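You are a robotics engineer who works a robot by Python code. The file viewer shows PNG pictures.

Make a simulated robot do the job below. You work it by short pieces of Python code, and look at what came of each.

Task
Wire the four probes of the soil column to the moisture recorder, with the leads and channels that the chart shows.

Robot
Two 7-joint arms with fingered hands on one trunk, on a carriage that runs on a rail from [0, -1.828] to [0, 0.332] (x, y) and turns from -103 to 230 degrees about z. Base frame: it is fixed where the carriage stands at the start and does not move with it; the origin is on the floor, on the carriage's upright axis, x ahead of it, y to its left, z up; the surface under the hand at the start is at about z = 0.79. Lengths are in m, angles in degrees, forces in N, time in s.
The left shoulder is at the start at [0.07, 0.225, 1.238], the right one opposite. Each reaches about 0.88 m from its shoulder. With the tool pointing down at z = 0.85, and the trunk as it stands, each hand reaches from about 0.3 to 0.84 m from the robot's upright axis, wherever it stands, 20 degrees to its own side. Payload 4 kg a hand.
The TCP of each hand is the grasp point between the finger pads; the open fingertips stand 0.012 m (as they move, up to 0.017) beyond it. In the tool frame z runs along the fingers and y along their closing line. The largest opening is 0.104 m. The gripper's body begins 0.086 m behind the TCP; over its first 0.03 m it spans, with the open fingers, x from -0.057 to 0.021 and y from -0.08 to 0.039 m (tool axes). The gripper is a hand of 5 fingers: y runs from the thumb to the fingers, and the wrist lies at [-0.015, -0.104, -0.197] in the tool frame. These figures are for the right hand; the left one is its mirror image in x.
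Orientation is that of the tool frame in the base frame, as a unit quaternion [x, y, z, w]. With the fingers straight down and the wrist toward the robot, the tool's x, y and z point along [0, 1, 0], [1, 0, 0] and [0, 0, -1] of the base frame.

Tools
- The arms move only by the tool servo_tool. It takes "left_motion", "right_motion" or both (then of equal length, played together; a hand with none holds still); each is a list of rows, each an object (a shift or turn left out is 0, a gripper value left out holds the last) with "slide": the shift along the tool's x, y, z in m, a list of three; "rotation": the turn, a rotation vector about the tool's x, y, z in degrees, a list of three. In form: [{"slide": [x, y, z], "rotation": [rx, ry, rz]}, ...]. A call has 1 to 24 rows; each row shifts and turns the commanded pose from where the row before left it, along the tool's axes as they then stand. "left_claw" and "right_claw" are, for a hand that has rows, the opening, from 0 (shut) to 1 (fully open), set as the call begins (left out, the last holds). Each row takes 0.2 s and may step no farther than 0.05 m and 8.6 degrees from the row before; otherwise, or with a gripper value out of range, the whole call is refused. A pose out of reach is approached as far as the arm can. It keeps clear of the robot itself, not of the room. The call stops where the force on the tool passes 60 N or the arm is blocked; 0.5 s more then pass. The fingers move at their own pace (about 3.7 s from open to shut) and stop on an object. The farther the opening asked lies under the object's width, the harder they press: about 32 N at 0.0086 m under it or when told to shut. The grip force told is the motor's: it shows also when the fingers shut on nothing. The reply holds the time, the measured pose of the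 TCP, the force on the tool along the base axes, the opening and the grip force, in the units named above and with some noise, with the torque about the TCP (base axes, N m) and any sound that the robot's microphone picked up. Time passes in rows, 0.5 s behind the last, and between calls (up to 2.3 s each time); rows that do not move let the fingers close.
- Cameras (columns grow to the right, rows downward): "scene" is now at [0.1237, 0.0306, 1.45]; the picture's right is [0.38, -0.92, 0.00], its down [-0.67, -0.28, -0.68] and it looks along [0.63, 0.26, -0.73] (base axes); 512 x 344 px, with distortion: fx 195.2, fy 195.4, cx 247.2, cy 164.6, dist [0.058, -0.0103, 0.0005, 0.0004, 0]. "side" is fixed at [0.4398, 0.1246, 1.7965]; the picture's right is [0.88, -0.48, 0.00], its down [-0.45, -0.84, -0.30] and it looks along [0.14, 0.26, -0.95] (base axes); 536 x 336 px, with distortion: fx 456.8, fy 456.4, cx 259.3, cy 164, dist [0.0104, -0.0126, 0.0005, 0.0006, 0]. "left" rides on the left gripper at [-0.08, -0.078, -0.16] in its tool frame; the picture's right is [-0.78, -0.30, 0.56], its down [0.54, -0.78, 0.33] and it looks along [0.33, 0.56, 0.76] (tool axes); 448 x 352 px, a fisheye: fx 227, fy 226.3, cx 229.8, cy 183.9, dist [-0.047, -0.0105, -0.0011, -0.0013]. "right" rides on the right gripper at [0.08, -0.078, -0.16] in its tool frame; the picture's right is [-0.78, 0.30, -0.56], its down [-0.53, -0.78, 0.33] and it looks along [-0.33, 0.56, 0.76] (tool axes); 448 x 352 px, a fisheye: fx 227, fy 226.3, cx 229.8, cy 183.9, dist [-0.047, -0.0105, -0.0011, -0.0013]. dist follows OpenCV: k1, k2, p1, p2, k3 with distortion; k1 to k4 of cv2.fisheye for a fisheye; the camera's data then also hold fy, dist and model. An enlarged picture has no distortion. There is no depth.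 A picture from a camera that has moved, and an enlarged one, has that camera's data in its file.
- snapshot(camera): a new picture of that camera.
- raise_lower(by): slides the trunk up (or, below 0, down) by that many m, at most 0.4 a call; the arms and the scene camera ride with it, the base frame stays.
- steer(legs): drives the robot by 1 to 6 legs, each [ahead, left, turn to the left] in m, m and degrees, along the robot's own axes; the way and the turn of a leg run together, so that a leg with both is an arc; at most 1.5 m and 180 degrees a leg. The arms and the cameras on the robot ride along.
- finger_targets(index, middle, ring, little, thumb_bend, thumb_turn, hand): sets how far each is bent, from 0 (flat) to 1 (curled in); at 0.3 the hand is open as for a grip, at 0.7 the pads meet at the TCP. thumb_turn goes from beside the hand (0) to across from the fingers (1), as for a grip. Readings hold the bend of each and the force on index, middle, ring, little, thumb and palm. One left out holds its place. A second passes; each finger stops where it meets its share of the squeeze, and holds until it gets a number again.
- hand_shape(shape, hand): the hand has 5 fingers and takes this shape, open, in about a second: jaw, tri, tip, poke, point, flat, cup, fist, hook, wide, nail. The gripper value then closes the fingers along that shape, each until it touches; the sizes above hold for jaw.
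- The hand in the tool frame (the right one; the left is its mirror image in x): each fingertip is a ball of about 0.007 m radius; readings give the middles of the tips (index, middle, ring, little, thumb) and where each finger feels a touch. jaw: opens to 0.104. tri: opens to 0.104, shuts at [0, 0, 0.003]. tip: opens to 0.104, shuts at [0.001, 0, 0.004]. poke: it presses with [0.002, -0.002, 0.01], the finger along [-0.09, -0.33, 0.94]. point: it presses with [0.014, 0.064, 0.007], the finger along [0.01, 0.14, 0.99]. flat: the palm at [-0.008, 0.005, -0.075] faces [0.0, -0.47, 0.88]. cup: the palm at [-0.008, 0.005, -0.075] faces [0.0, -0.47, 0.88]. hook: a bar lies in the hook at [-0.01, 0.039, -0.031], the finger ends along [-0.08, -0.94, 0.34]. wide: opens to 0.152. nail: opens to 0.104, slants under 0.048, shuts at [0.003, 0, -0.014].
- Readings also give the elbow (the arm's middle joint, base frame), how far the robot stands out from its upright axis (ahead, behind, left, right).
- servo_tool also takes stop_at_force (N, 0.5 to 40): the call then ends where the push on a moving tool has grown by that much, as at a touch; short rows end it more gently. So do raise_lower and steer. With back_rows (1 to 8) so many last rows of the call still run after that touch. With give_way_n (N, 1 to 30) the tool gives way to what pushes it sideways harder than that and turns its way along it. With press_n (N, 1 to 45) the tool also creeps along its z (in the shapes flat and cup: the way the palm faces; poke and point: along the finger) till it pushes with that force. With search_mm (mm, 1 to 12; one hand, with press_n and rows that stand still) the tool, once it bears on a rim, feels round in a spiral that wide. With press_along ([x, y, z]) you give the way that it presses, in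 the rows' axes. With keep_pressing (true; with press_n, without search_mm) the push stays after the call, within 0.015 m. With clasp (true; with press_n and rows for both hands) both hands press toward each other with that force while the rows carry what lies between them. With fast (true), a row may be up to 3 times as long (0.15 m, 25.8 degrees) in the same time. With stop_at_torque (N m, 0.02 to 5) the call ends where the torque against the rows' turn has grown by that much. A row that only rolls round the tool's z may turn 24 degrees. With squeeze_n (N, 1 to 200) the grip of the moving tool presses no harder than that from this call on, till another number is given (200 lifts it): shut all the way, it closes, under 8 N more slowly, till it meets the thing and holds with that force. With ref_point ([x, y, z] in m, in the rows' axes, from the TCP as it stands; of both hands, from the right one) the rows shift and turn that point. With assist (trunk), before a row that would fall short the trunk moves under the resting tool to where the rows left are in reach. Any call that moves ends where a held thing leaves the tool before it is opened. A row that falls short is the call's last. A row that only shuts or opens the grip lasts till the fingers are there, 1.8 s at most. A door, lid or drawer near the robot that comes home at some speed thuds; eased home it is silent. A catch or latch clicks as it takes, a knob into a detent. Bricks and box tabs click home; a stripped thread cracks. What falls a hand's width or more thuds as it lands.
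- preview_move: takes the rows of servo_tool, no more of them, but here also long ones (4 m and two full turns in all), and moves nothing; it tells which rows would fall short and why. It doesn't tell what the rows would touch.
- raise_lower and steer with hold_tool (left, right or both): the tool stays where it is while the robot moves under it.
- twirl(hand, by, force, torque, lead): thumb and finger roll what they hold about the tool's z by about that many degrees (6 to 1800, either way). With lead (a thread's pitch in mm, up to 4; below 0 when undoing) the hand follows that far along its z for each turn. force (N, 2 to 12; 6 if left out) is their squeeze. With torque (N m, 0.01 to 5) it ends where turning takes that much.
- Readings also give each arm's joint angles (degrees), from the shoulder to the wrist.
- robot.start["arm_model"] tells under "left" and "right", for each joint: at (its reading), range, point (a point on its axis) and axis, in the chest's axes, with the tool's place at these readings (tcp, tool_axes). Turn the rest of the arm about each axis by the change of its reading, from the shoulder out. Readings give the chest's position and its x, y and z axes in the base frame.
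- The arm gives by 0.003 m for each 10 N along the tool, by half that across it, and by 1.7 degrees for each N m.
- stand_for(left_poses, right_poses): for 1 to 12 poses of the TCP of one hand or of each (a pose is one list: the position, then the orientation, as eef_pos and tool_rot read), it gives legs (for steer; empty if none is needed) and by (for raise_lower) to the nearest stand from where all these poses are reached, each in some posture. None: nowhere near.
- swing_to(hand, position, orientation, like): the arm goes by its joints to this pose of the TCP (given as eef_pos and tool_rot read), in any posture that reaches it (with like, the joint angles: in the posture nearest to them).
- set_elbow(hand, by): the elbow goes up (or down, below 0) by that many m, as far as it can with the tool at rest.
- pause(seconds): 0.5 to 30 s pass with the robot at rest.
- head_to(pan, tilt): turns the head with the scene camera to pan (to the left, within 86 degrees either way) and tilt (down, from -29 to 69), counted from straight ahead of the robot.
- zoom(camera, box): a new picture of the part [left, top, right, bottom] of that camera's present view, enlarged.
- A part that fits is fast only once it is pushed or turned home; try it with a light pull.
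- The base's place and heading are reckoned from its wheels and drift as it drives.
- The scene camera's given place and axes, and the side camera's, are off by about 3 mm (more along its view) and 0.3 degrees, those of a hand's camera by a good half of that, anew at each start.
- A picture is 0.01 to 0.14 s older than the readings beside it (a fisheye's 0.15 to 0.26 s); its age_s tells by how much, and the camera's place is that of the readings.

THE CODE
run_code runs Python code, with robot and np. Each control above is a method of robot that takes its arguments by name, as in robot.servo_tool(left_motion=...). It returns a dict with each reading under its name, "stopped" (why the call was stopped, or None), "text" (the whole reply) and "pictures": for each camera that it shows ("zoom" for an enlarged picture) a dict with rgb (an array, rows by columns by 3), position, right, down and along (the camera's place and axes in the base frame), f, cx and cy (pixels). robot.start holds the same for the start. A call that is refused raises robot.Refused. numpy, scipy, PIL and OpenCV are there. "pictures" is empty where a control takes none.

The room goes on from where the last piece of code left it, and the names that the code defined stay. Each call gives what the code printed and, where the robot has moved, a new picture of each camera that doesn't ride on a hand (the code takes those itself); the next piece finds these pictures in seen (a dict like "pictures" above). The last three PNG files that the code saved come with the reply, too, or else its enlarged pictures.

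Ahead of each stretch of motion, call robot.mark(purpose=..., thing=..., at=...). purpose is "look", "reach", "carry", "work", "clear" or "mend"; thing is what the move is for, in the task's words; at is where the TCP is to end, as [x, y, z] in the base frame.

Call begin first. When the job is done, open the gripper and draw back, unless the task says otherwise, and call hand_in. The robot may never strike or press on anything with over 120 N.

Request:
begin()

```text
The code runs in /workdir/runs/start0.
clock: 0.0
left_eef_pos: [0.329, 0.4124, 1.062]
left_tool_rot: [0.707, 0.707, 0.0, 0.0]
left_ft_force: [0.6, -1.5, 0.2]
left_wrist_torque: [-0.03, 0.0, -0.02]
left_gripper_width: 0.1035
left_finger_force: 0.0
left_shape: jaw
left_bend: [0.3, 0.3, 0.3, 0.3, 0.3, 0.97]
left_finger forces: [0.0, 0.0, 0.0, 0.0, 0.0, 0.1]
left_fingertips: [[-0.0065, 0.0588, 0.0032], [0.0111, 0.0591, 0.004], [0.0278, 0.0594, -0.0003], [0.043, 0.057, -0.0194], [-0.0003, -0.0587, 0.002]]
left_joint angles: [-32.1, 53.0, 59.1, 141.6, 71.5, -91.3, 17.7]
left_elbow: [-0.0233, 0.5066, 1.0683]
right_eef_pos: [0.4444, 0.0813, 1.0876]
right_tool_rot: [0.708, 0.707, 0.0, -0.001]
right_ft_force: [0.9, 0.7, -0.3]
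right_wrist_torque: [-0.02, -0.01, -0.01]
right_gripper_width: 0.1037
right_finger_force: 0.0
right_shape: jaw
right_bend: [0.3, 0.3, 0.3, 0.3, 0.3, 0.97]
right_finger forces: [0.0, 0.0, 0.1, 0.0, 0.0, 0.0]
right_fingertips: [[0.0061, 0.0577, 0.003], [-0.011, 0.0587, 0.004], [-0.0287, 0.059, 0.0], [-0.0434, 0.0577, -0.0191], [-0.0006, -0.0586, 0.0021]]
right_joint angles: [106.6, 6.8, -95.8, 112.7, -111.8, 90.4, -73.2]
right_elbow: [0.3971, -0.2453, 1.3362]
trunk travel left (down, up): [-0.733, 0.207]
robot x, y, heading: [0.0016, -0.0006, 0.2]
stands out: [0.52, 0.228, 0.579, 2.048]
chest position: [0.0004, -0.0002, 1.2387]
chest axes: [[1.0, 0.0, 0.0], [0.0, 1.0, 0.0], [0.0, 0.0, 1.0]]
head pan, tilt: [22.6, 46.8]
at 0 s; pictures: scene, side
```

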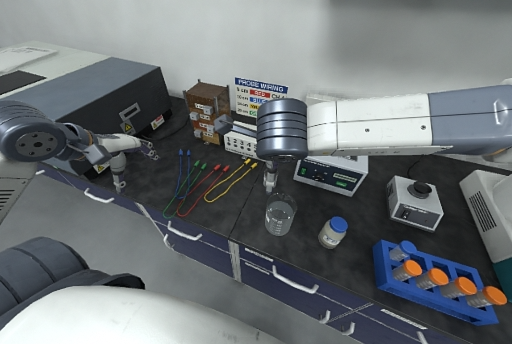

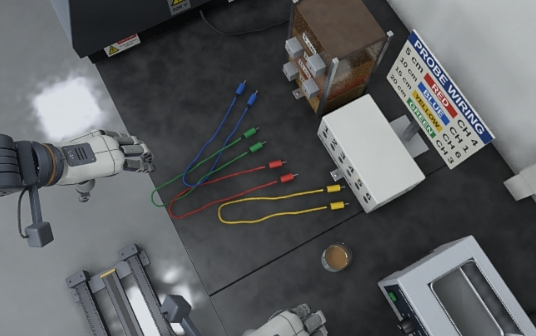

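```python
print(robot.start.keys())
print(robot.start['arm_model'])
for k,v in robot.start['pictures'].items(): print(k,{a:b for a,b in v.items() if a!='rgb'})
r=robot.zoom(camera='side',box=[380,20,520,170])
r=robot.zoom(camera='side',box=[270,0,400,130])
r=robot.zoom(camera='scene',box=[175,70,295,170])
print({a:b for a,b in r['pictures']['zoom'].items() if a!='rgb'}, r['pictures']['zoom']['rgb'].shape)
```

```text
dict_keys(['stopped', 'text', 'clock', 'left_eef_pos', 'left_tool_rot', 'left_ft_force', 'left_wrist_torque', 'left_gripper_width', 'left_finger_force', 'left_shape', 'left_bend', 'left_finger forces', 'left_fingertips', 'left_joint angles', 'left_elbow', 'right_eef_pos', 'right_tool_rot', 'right_ft_force', 'right_wrist_torque', 'right_gripper_width', 'right_finger_force', 'right_shape', 'right_bend', 'right_finger forces', 'right_fingertips', 'right_joint angles', 'right_elbow', 'trunk travel left (down, up)', 'robot x, y, heading', 'stands out', 'chest position', 'chest axes', 'head pan, tilt', 'pictures', 'arm_model'])
{'left': {'at': [-32.09, 53.0, 59.12, 141.57, 71.48, -91.27, 17.69], 'range': [[-66.0, 170.0], [-23.0, 147.0], [-147.0, 147.0], [2.0, 144.0], [-164.0, 164.0], [-115.0, 115.0], [-172.0, 172.0]], 'point': [[0.07, 0.155, 0.0], [0.07, 0.225, 0.0], [0.0374, 0.3065, -0.052], [-0.0228, 0.5069, -0.1672], [0.0623, 0.4937, -0.1082], [0.2248, 0.4274, 0.0204], [0.258, 0.4274, -0.0235]], 'axis': [[0.0, -1.0, 0.0], [0.8472, 0.0, -0.5313], [0.3197, -0.7986, 0.5098], [0.5093, -0.3089, -0.8032], [-0.7471, 0.3046, -0.5908], [-0.2433, -0.9524, -0.1834], [-0.6019, 0.0, 0.7985]], 'slides': [False, False, False, False, False, False, False], 'tcp': [0.3293, 0.4124, -0.1769], 'tool_axes': [[0.0007, 1.0, 0.0006], [1.0, -0.0007, 0.0001], [0.0001, 0.0006, -1.0]]}, 'right':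 {'at': [106.65, 6.82, -95.82, 112.69, -111.79, 90.44, -73.17], 'range': [[-66.0, 170.0], [-23.0, 147.0], [-147.0, 147.0], [2.0, 144.0], [-164.0, 164.0], [-115.0, 115.0], [-172.0, 172.0]], 'point': [[0.07, -0.155, 0.0], [0.07, -0.225, 0.0], [0.167, -0.2371, 0.029], [0.3963, -0.2456, 0.0954], [0.3908, -0.1422, 0.083], [0.3395, 0.0661, 0.0464], [0.3726, 0.0661, 0.0025]], 'axis': [[0.0, -1.0, 0.0], [0.2865, 0.0, -0.9581], [0.9513, -0.1188, 0.2845], [-0.2735, 0.1007, 0.9566], [-0.2357, 0.9572, -0.1682], [-0.7644, -0.2895, -0.5762], [0.6019, 0.0, -0.7986]], 'slides': [False, False, False, False, False, False, False], 'tcp': [0.444, 0.0811, -0.1508], 'tool_axes': [[0.0001, 1.0, 0.0], [1.0, -0.0001, 0.0001], [0.0001, 0.0, -1.0]]}}
scene {'position': array([0.1237, 0.0306, 1.45  ]), 'right': array([ 0.3835, -0.9235,  0.    ]), 'down': array([-0.6732, -0.2795, -0.6846]), 'along': array([ 0.6323,  0.2625, -0.7289]), 'f': 195.2, 'cx': 247.2, 'cy': 164.6, 'fy': 195.4, 'dist': array([ 0.058 , -0.0103,  0.0005,  0.0004,  0.    ]), 'model': 'radial', 'age_s': 0.037}
right {'position': array([0.3662, 0.1618, 1.2483]), 'right': array([ 0.2968, -0.7764,  0.556 ]), 'down': array([-0.7773, -0.5346, -0.3315]), 'along': array([ 0.5546, -0.3338, -0.7622]), 'f': 227.0, 'cx': 229.8, 'cy': 183.9, 'fy': 226.3, 'dist': array([-0.047 , -0.0105, -0.0011, -0.0013]), 'model': 'fisheye', 'age_s': 0.2}
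left {'position': array([0.2524, 0.3315, 1.2228]), 'right': array([-0.2958, -0.7759, -0.5572]), 'down': array([-0.7759,  0.5354, -0.3336]), 'along': array([ 0.5572,  0.3336, -0.7604]), 'f': 227.0, 'cx': 229.8, 'cy': 183.9, 'fy': 226.3, 'dist': array([-0.047 , -0.0105, -0.0011, -0.0013]), 'model': 'fisheye', 'age_s': 0.231}
side {'position': array([0.4398, 0.1246, 1.7965]), 'right': array([ 0.879 , -0.4767,  0.    ]), 'down': array([-0.4548, -0.8386, -0.2998]), 'along': array([ 0.1429,  0.2635, -0.954 ]), 'f': 456.8, 'cx': 259.3, 'cy': 164.0, 'fy': 456.4, 'dist': array([ 0.0104, -0.0126,  0.0005,  0.0006,  0.    ]), 'model': 'radial', 'age_s': 0.016}
{'position': array([0.1237, 0.0306, 1.45  ]), 'right': array([ 0.3835, -0.9235,  0.    ]), 'down': array([-0.6732, -0.2795, -0.6846]), 'along': array([ 0.6323,  0.2625, -0.7289]), 'f': 683.3, 'cx': 298.1, 'cy': 326.7, 'age_s': 0.037} (346, 512, 3)
at 0 s; pictures: 002_zoom.png, 003_zoom.png, 004_zoom.png
```

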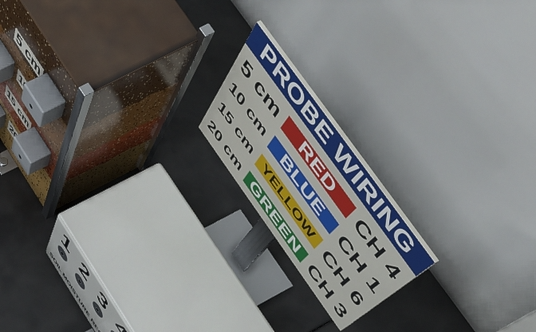

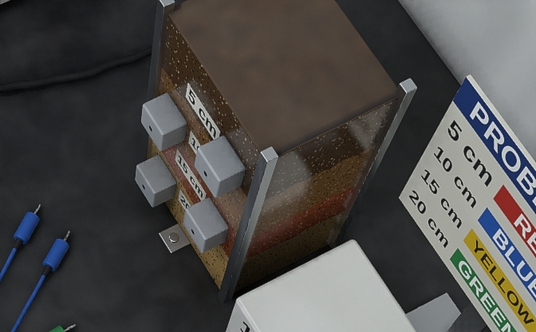

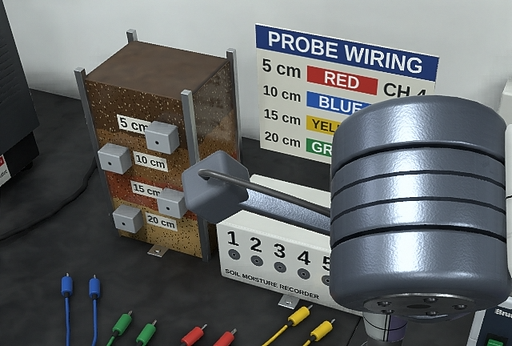

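```python
import cv2
from PIL import Image
from scipy.spatial.transform import Rotation as Rot
def save(img,name,s=1):
    im=Image.fromarray(np.asarray(img).astype(np.uint8))
    if s!=1: im=im.resize((int(im.width*s),int(im.height*s)),Image.LANCZOS)
    im.save(name)
def Z(cam,box):
    return robot.zoom(camera=cam,box=list(box))['pictures']['zoom']
zs1=Z('scene',[190,90,234,150]); zs2=Z('scene',[218,125,278,165]); zs3=Z('scene',[160,140,266,222])
save(zs1['rgb'],'a.png',2);save(zs2['rgb'],'b.png',2);save(zs3['rgb'],'c.png',2)
for z in (zs1,zs2,zs3): print({a:b for a,b in z.items() if a!='rgb'}, z['rgb'].shape)
```

```text
{'position': array([0.1237, 0.0306, 1.45  ]), 'right': array([ 0.3835, -0.9235,  0.    ]), 'down': array([-0.6732, -0.2795, -0.6846]), 'along': array([ 0.6323,  0.2625, -0.7289]), 'f': 1134.6, 'cx': 459.4, 'cy': 429.8, 'age_s': 0.037} (346, 512, 3)
{'position': array([0.1237, 0.0306, 1.45  ]), 'right': array([ 0.3835, -0.9235,  0.    ]), 'down': array([-0.6732, -0.2795, -0.6846]), 'along': array([ 0.6323,  0.2625, -0.7289]), 'f': 1667.4, 'cx': 249.0, 'cy': 339.7, 'age_s': 0.037} (346, 512, 3)
{'position': array([0.1237, 0.0306, 1.45  ]), 'right': array([ 0.3835, -0.9235,  0.    ]), 'down': array([-0.6732, -0.2795, -0.6846]), 'along': array([ 0.6323,  0.2625, -0.7289]), 'f': 827.8, 'cx': 399.1, 'cy': 103.9, 'age_s': 0.037} (346, 512, 3)
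at 0 s; pictures: a.png, b.png, c.png
```

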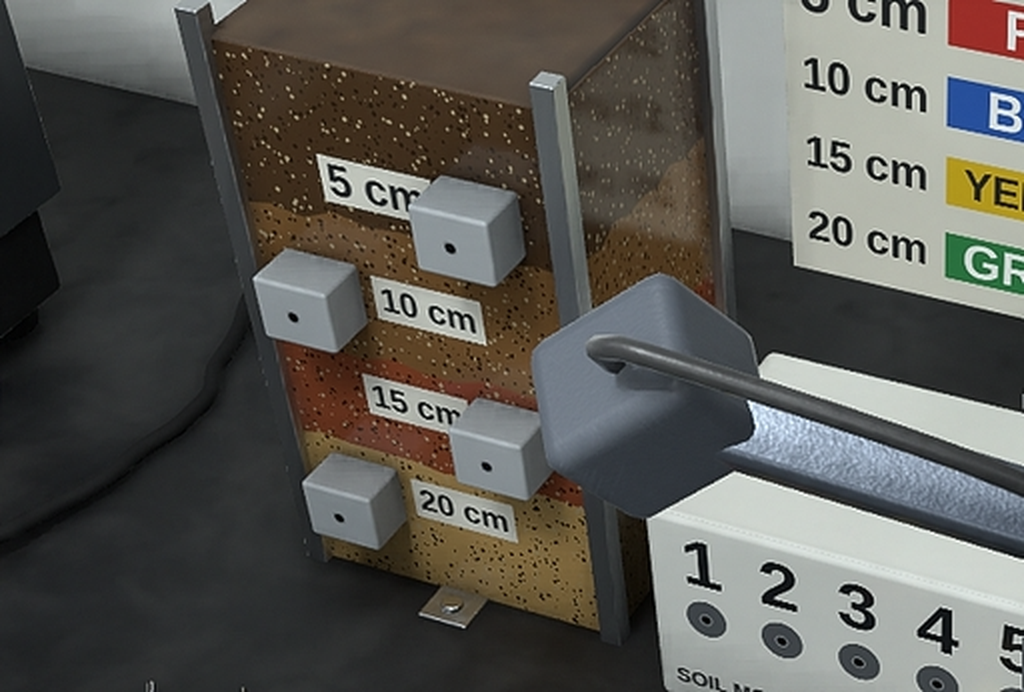

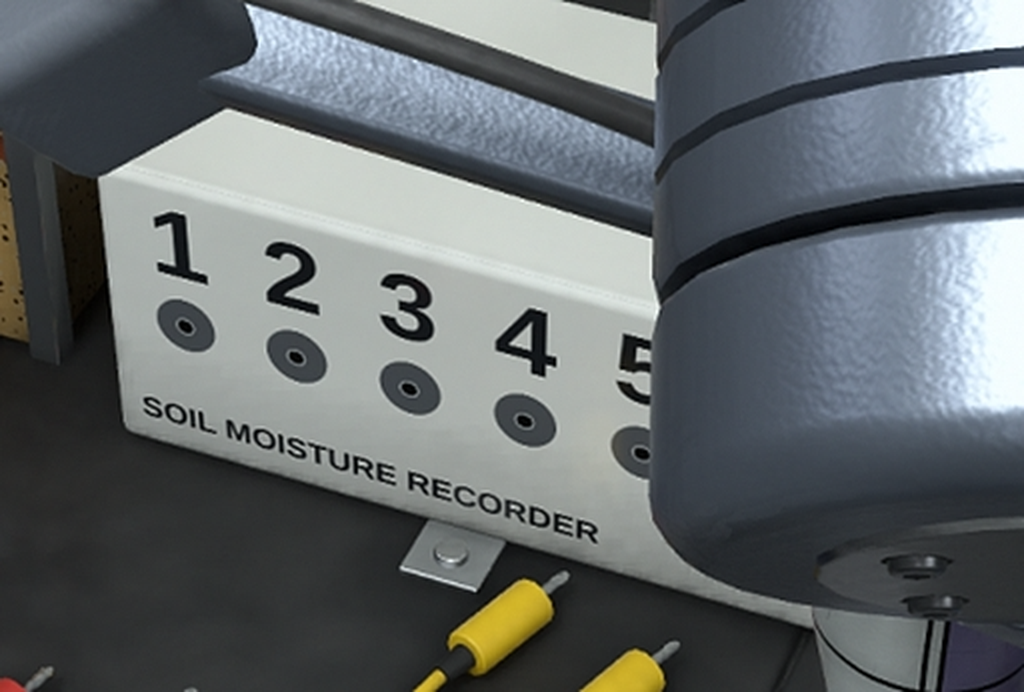

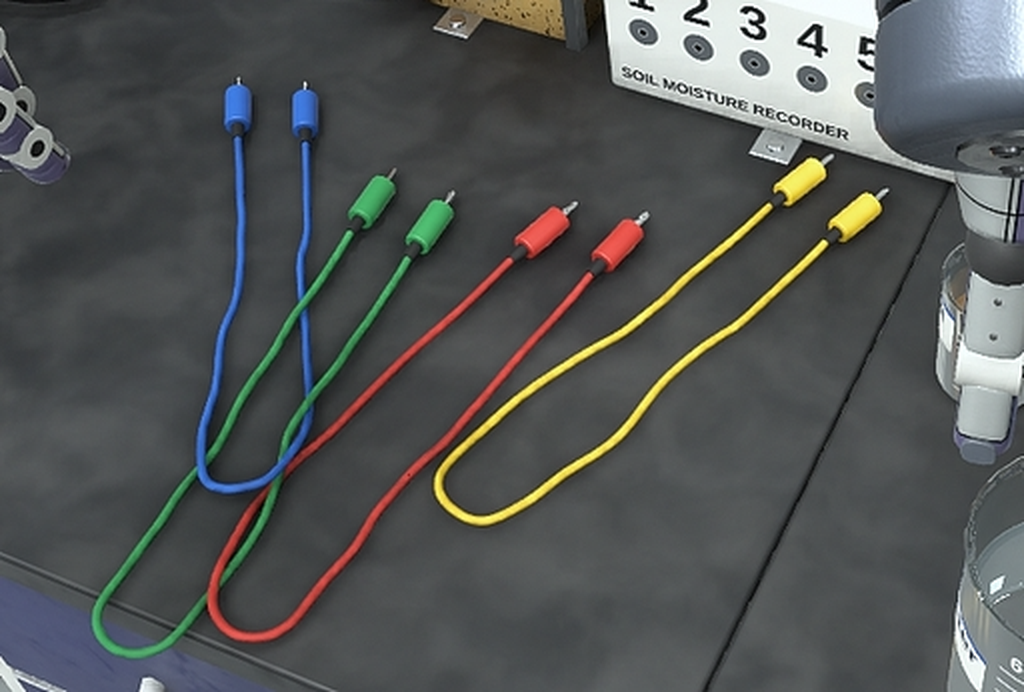

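```python
zd1=Z('side',[200,65,330,165]); zd2=Z('side',[250,135,380,225]); 
L0=robot.snapshot(camera='left')['pictures']['left']; R0=robot.snapshot(camera='right')['pictures']['right']
save(zd1['rgb'],'a.png',2);save(zd2['rgb'],'b.png',2);save(np.hstack([L0['rgb'],R0['rgb']]),'c.png',2)
for z in (zd1,zd2): print({a:b for a,b in z.items() if a!='rgb'}, z['rgb'].shape)
```

```text
{'position': array([0.4398, 0.1246, 1.7965]), 'right': array([ 0.879 , -0.4767,  0.    ]), 'down': array([-0.4548, -0.8386, -0.2998]), 'along': array([ 0.1429,  0.2635, -0.954 ]), 'f': 1514.4, 'cx': 249.0, 'cy': 328.4, 'age_s': 0.016} (332, 536, 3)
{'position': array([0.4398, 0.1246, 1.7965]), 'right': array([ 0.879 , -0.4767,  0.    ]), 'down': array([-0.4548, -0.8386, -0.2998]), 'along': array([ 0.1429,  0.2635, -0.954 ]), 'f': 1683.5, 'cx': 62.9, 'cy': 106.9, 'age_s': 0.016} (332, 536, 3)
at 0 s; pictures: a.png, b.png, c.png
```

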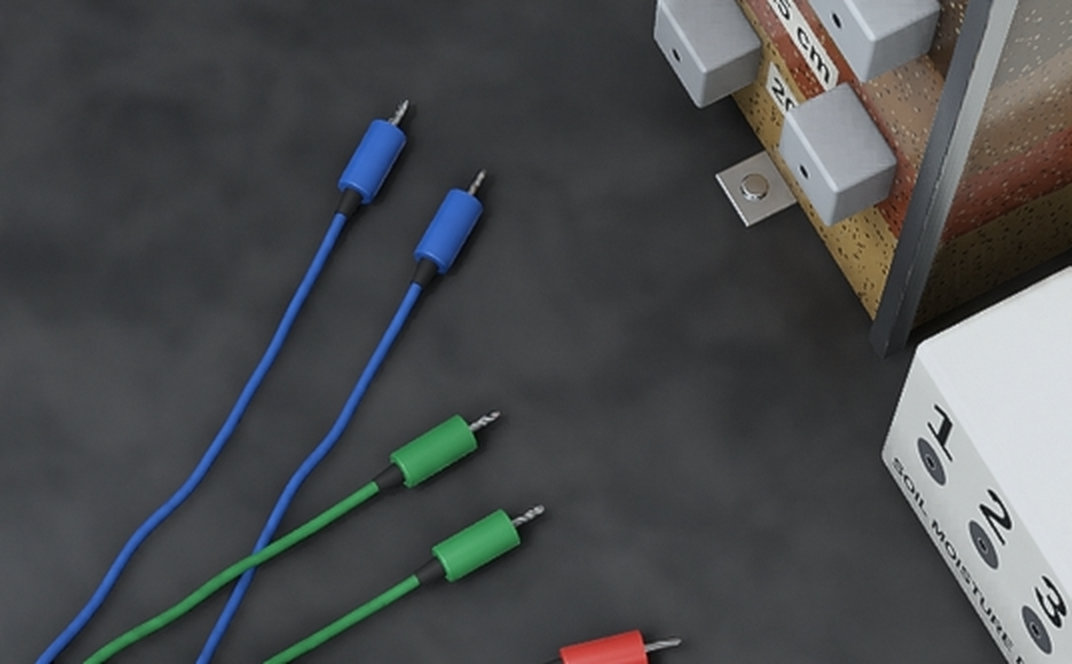

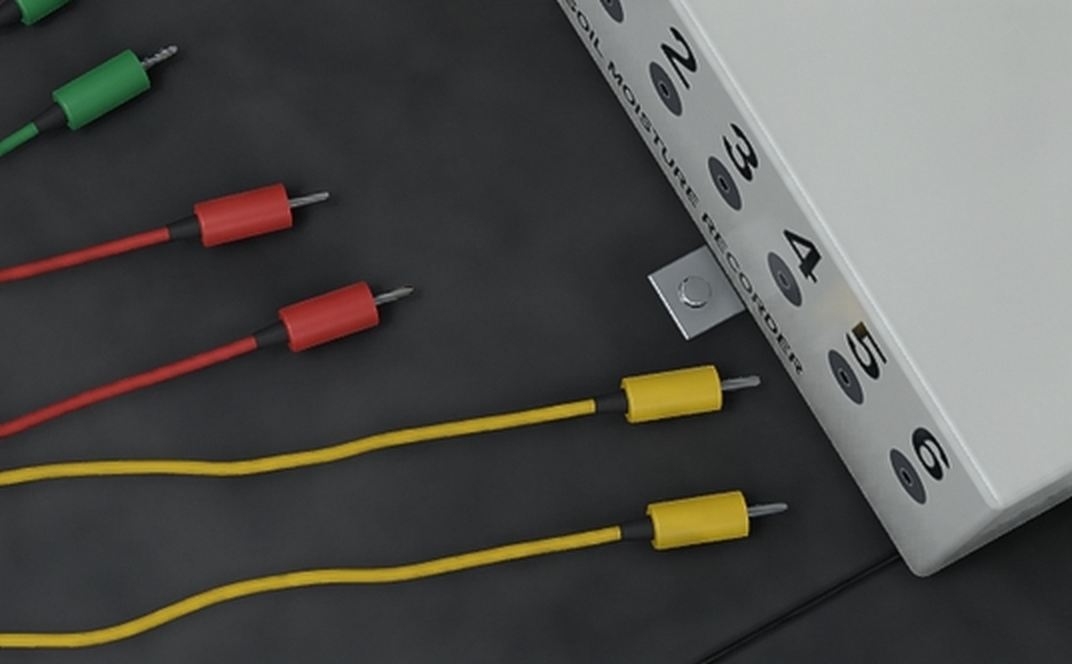

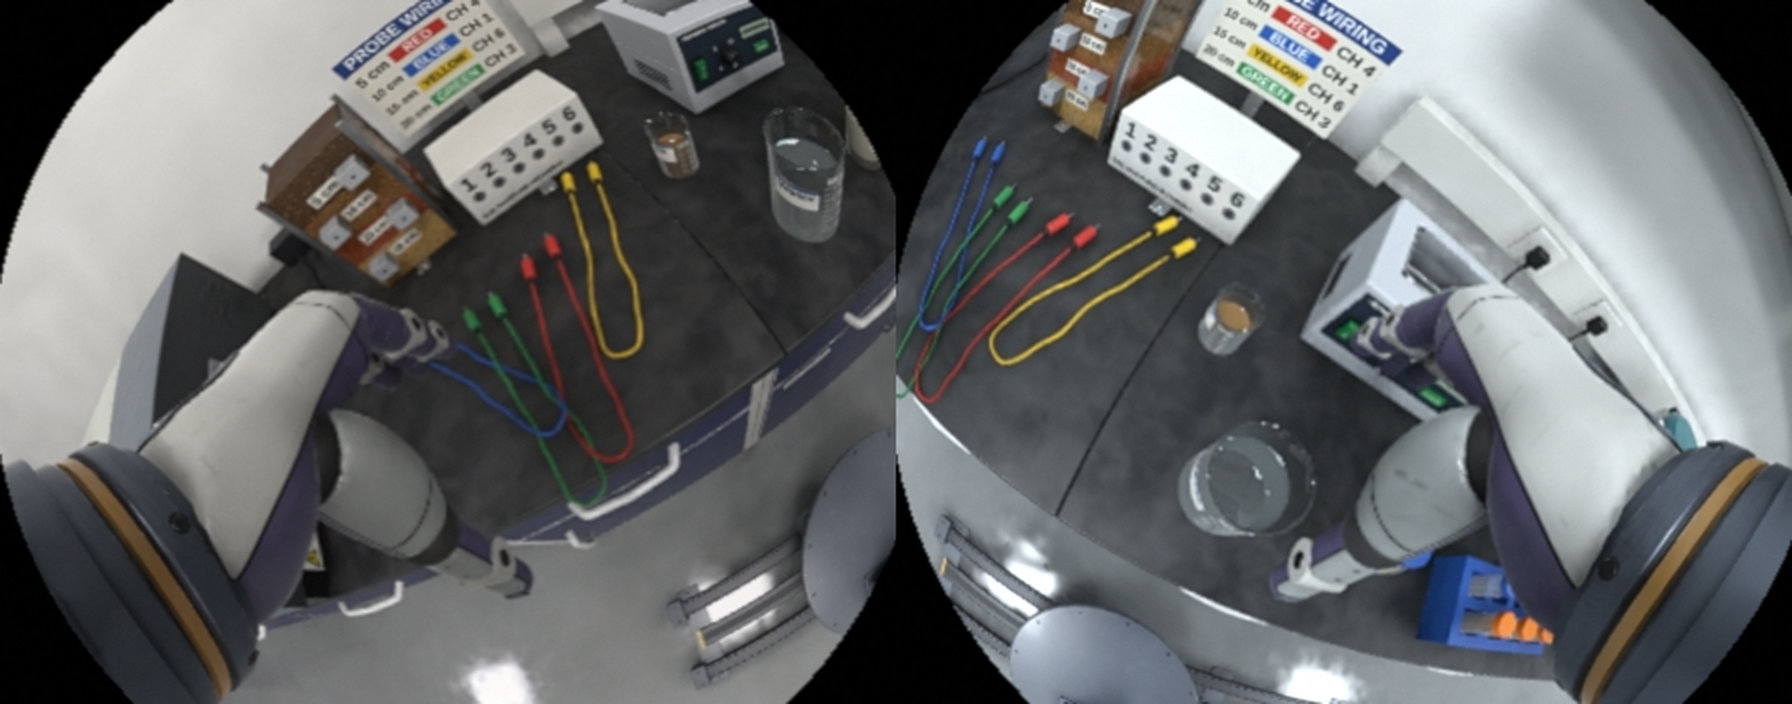

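```python
def ray(p,u,v,s=1):
    u=(u+0.5)/s-0.5; v=(v+0.5)/s-0.5
    if 'dist' in p:
        K=np.array([[p['f'],0,p['cx']],[0,p['fy'],p['cy']],[0,0,1.]])
        pt=np.array([[[u,v]]],float)
        if p['model']=='fisheye': x,y=cv2.fisheye.undistortPoints(pt,K,np.array(p['dist']))[0,0]
        else: x,y=cv2.undistortPoints(pt,K,np.array(p['dist']))[0,0]
    else: x=(u-p['cx'])/p['f']; y=(v-p['cy'])/p['f']
    d=x*np.array(p['right'])+y*np.array(p['down'])+np.array(p['along'])
    return np.array(p['position'],float),d/np.linalg.norm(d)
def proj(p,P,s=1):
    q=np.asarray(P,float)-p['position']; c=np.array([q@p['right'],q@p['down'],q@p['along']])
    if 'dist' in p:
        K=np.array([[p['f'],0,p['cx']],[0,p['fy'],p['cy']],[0,0,1.]])
        if p['model']=='fisheye': uv=cv2.fisheye.projectPoints(c.reshape(1,1,3),np.zeros(3),np.zeros(3),K,np.array(p['dist']))[0][0,0]
        else: uv=cv2.projectPoints(c.reshape(1,1,3),np.zeros(3),np.zeros(3),K,np.array(p['dist']))[0][0,0]
    else: uv=np.array([p['cx']+p['f']*c[0]/c[2],p['cy']+p['f']*c[1]/c[2]])
    return (uv+0.5)*s-0.5
def tri(*rays):
    A=np.zeros((3,3));b=np.zeros(3)
    for o,d in rays:
        M=np.eye(3)-np.outer(d,d);A+=M;b+=M@o
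    P=np.linalg.solve(A,b)
    return P,[round(1000*np.linalg.norm(np.cross(P-o,d)),2) for o,d in rays]
def onz(r,z): o,d=r; return o+d*(z-o[2])/d[2]
np.set_printoptions(precision=4,suppress=True,linewidth=160)
pairs={'ch1':((zs2,185,326),(zd1,931,461)),'ch2':((zs2,297,357),(zd2,665,88)),'ch3':((zs2,410,388),(zd2,724,183)),'ch4':((zs2,524,421),(zd2,784,279)),'ch5':((zs2,641,453),(zd2,845,377)),
'p5':((zs1,450,248),(zd1,838,20)),'p10':((zs1,293,317),(zd1,675,54)),'p15':((zs1,487,466),(zd1,804,171)),
'screwR':((zs2,450,552),(zd2,693,291)),'screwC':((zs1,453,604),(zd1,754,186)),
'b1tip':((zs3,239,77),(zd1,406,101)),'b2tip':((zs3,305,81),(zd1,484,171)),'g1tip':((zs3,394,170),(zd1,499,413)),'g2tip':((zs3,453,191),(zd1,543,508)),
'r1tip':((zs3,577,203),(zd2,328,195)),'r2tip':((zs3,647,212),(zd2,412,290)),'y1tip':((zs3,833,155),(zd2,760,380)),'y2tip':((zs3,887,189),(zd2,787,507)),
'b1c':((zs3,238,108),(zd1,372,161)),'b2c':((zs3,305,113),(zd1,449,230)),'g1c':((zs3,372,201),(zd1,433,451)),'g2c':((zs3,430,225),(zd1,477,544)),
'r1c':((zs3,542,231),(zd2,243,215)),'r2c':((zs3,617,244),(zd2,328,316)),'y1c':((zs3,800,181),(zd2,672,393)),'y2c':((zs3,856,216),(zd2,698,520)),
}
M={}
for k,(a,b) in pairs.items():
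    P,e=tri(ray(*a,2),ray(*b,2)); M[k]=P; print(k,P,e)
```

```text
ch1 [0.744  0.3812 0.8407] [np.float64(1.26), np.float64(1.26)]
ch2 [0.7443 0.3473 0.8405] [np.float64(1.01), np.float64(1.01)]
ch3 [0.744  0.3131 0.841 ] [np.float64(1.06), np.float64(1.06)]
ch4 [0.744  0.2794 0.8406] [np.float64(1.2), np.float64(1.2)]
ch5 [0.7438 0.2454 0.8412] [np.float64(1.26), np.float64(1.26)]
p5 [0.7442 0.4756 0.9905] [np.float64(1.44), np.float64(1.44)]
p10 [0.693  0.5003 0.9848] [np.float64(11.07), np.float64(11.07)]
p15 [0.7438 0.4757 0.8908] [np.float64(1.23), np.float64(1.23)]
screwR [0.7316 0.2965 0.7957] [np.float64(1.01), np.float64(1.01)]
screwC [0.7572 0.5163 0.7945] [np.float64(1.04), np.float64(1.04)]
b1tip [0.6607 0.6052 0.799 ] [np.float64(1.28), np.float64(1.28)]
b2tip [0.672  0.5667 0.7998] [np.float64(1.67), np.float64(1.67)]
g1tip [0.6323 0.4824 0.7962] [np.float64(1.79), np.float64(1.79)]
g2tip [0.6284 0.4422 0.7994] [np.float64(1.53), np.float64(1.53)]
r1tip [0.6472 0.3769 0.798 ] [np.float64(1.0), np.float64(1.0)]
r2tip [0.6543 0.3377 0.7999] [np.float64(1.36), np.float64(1.36)]
y1tip [0.734  0.2621 0.7986] [np.float64(1.09), np.float64(1.09)]
y2tip [0.7199 0.2246 0.7997] [np.float64(1.35), np.float64(1.35)]
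b1c [0.6382 0.5896 0.7994] [np.float64(1.41), np.float64(1.41)]
b2c [0.65   0.5523 0.7988] [np.float64(1.48), np.float64(1.48)]
g1c [0.6046 0.479  0.7997] [np.float64(1.13), np.float64(1.13)]
g2c [0.6019 0.4412 0.7991] [np.float64(1.12), np.float64(1.12)]
r1c [0.6204 0.3834 0.7999] [np.float64(1.09), np.float64(1.09)]
r2c [0.6276 0.3426 0.7995] [np.float64(1.06), np.float64(1.06)]
y1c [0.7082 0.2714 0.7987] [np.float64(1.03), np.float64(1.03)]
y2c [0.6943 0.2334 0.8   ] [np.float64(0.76), np.float64(0.76)]
at 0 s; pictures: none, as the robot has not moved
```

```python
S0=robot.start['pictures']['scene'];D0=robot.start['pictures']['side']
za=Z('scene',[240,160,330,245]); zb=Z('side',[20,110,170,255]); zc=Z('scene',[60,100,180,200])
save(za['rgb'],'a.png',2);save(zb['rgb'],'b.png',2);save(zc['rgb'],'c.png',2)
```

```text
at 0 s; pictures: a.png, b.png, c.png
```

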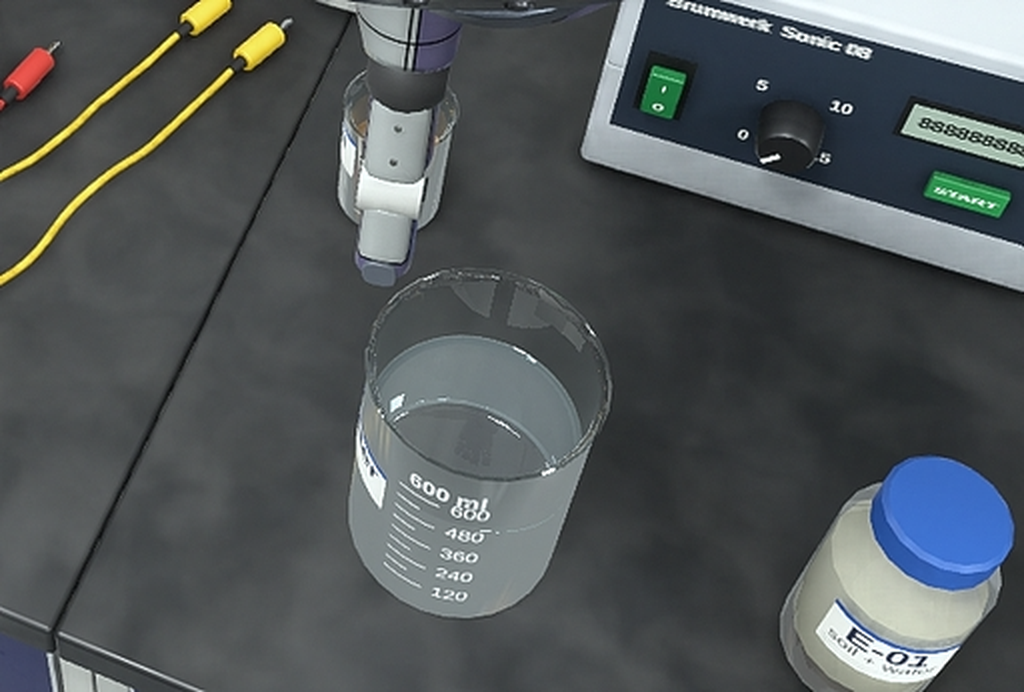

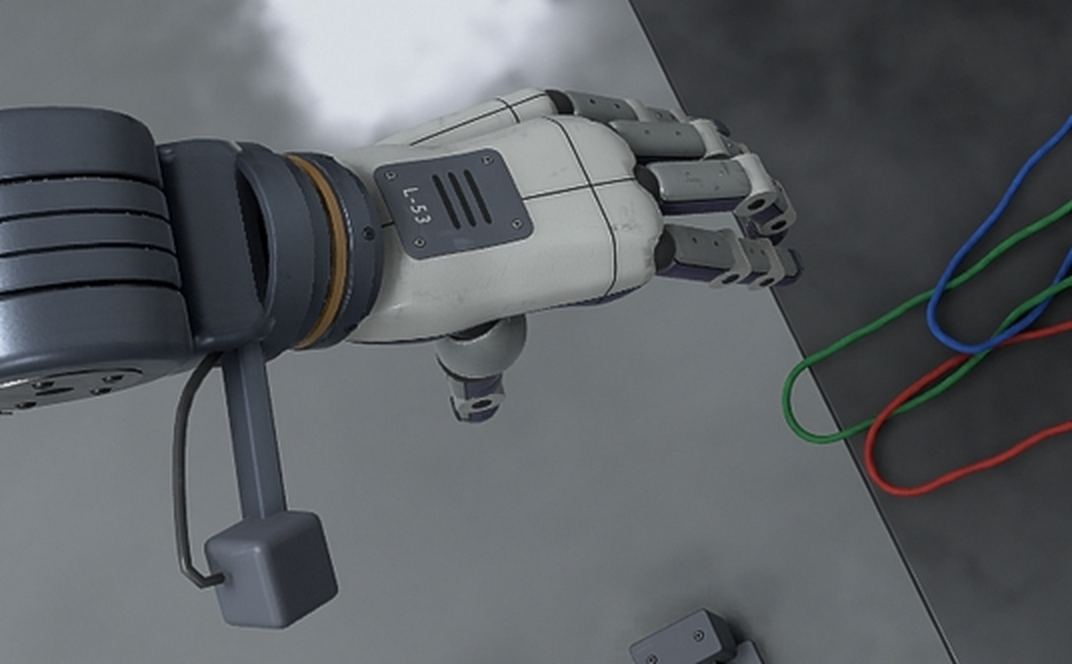

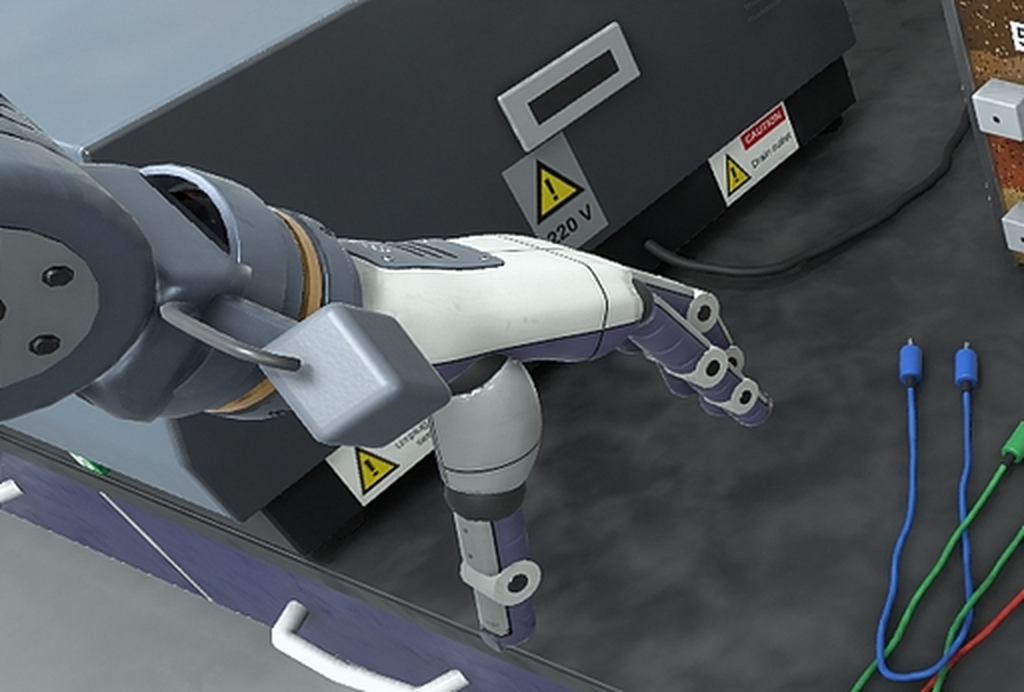

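```python
save(S0['rgb'],'a.png',3);save(D0['rgb'],'b.png',3)
zl=Z('left',[130,120,300,320]); save(zl['rgb'],'c.png',2)
```

```text
at 0 s; pictures: a.png, b.png, c.png
```

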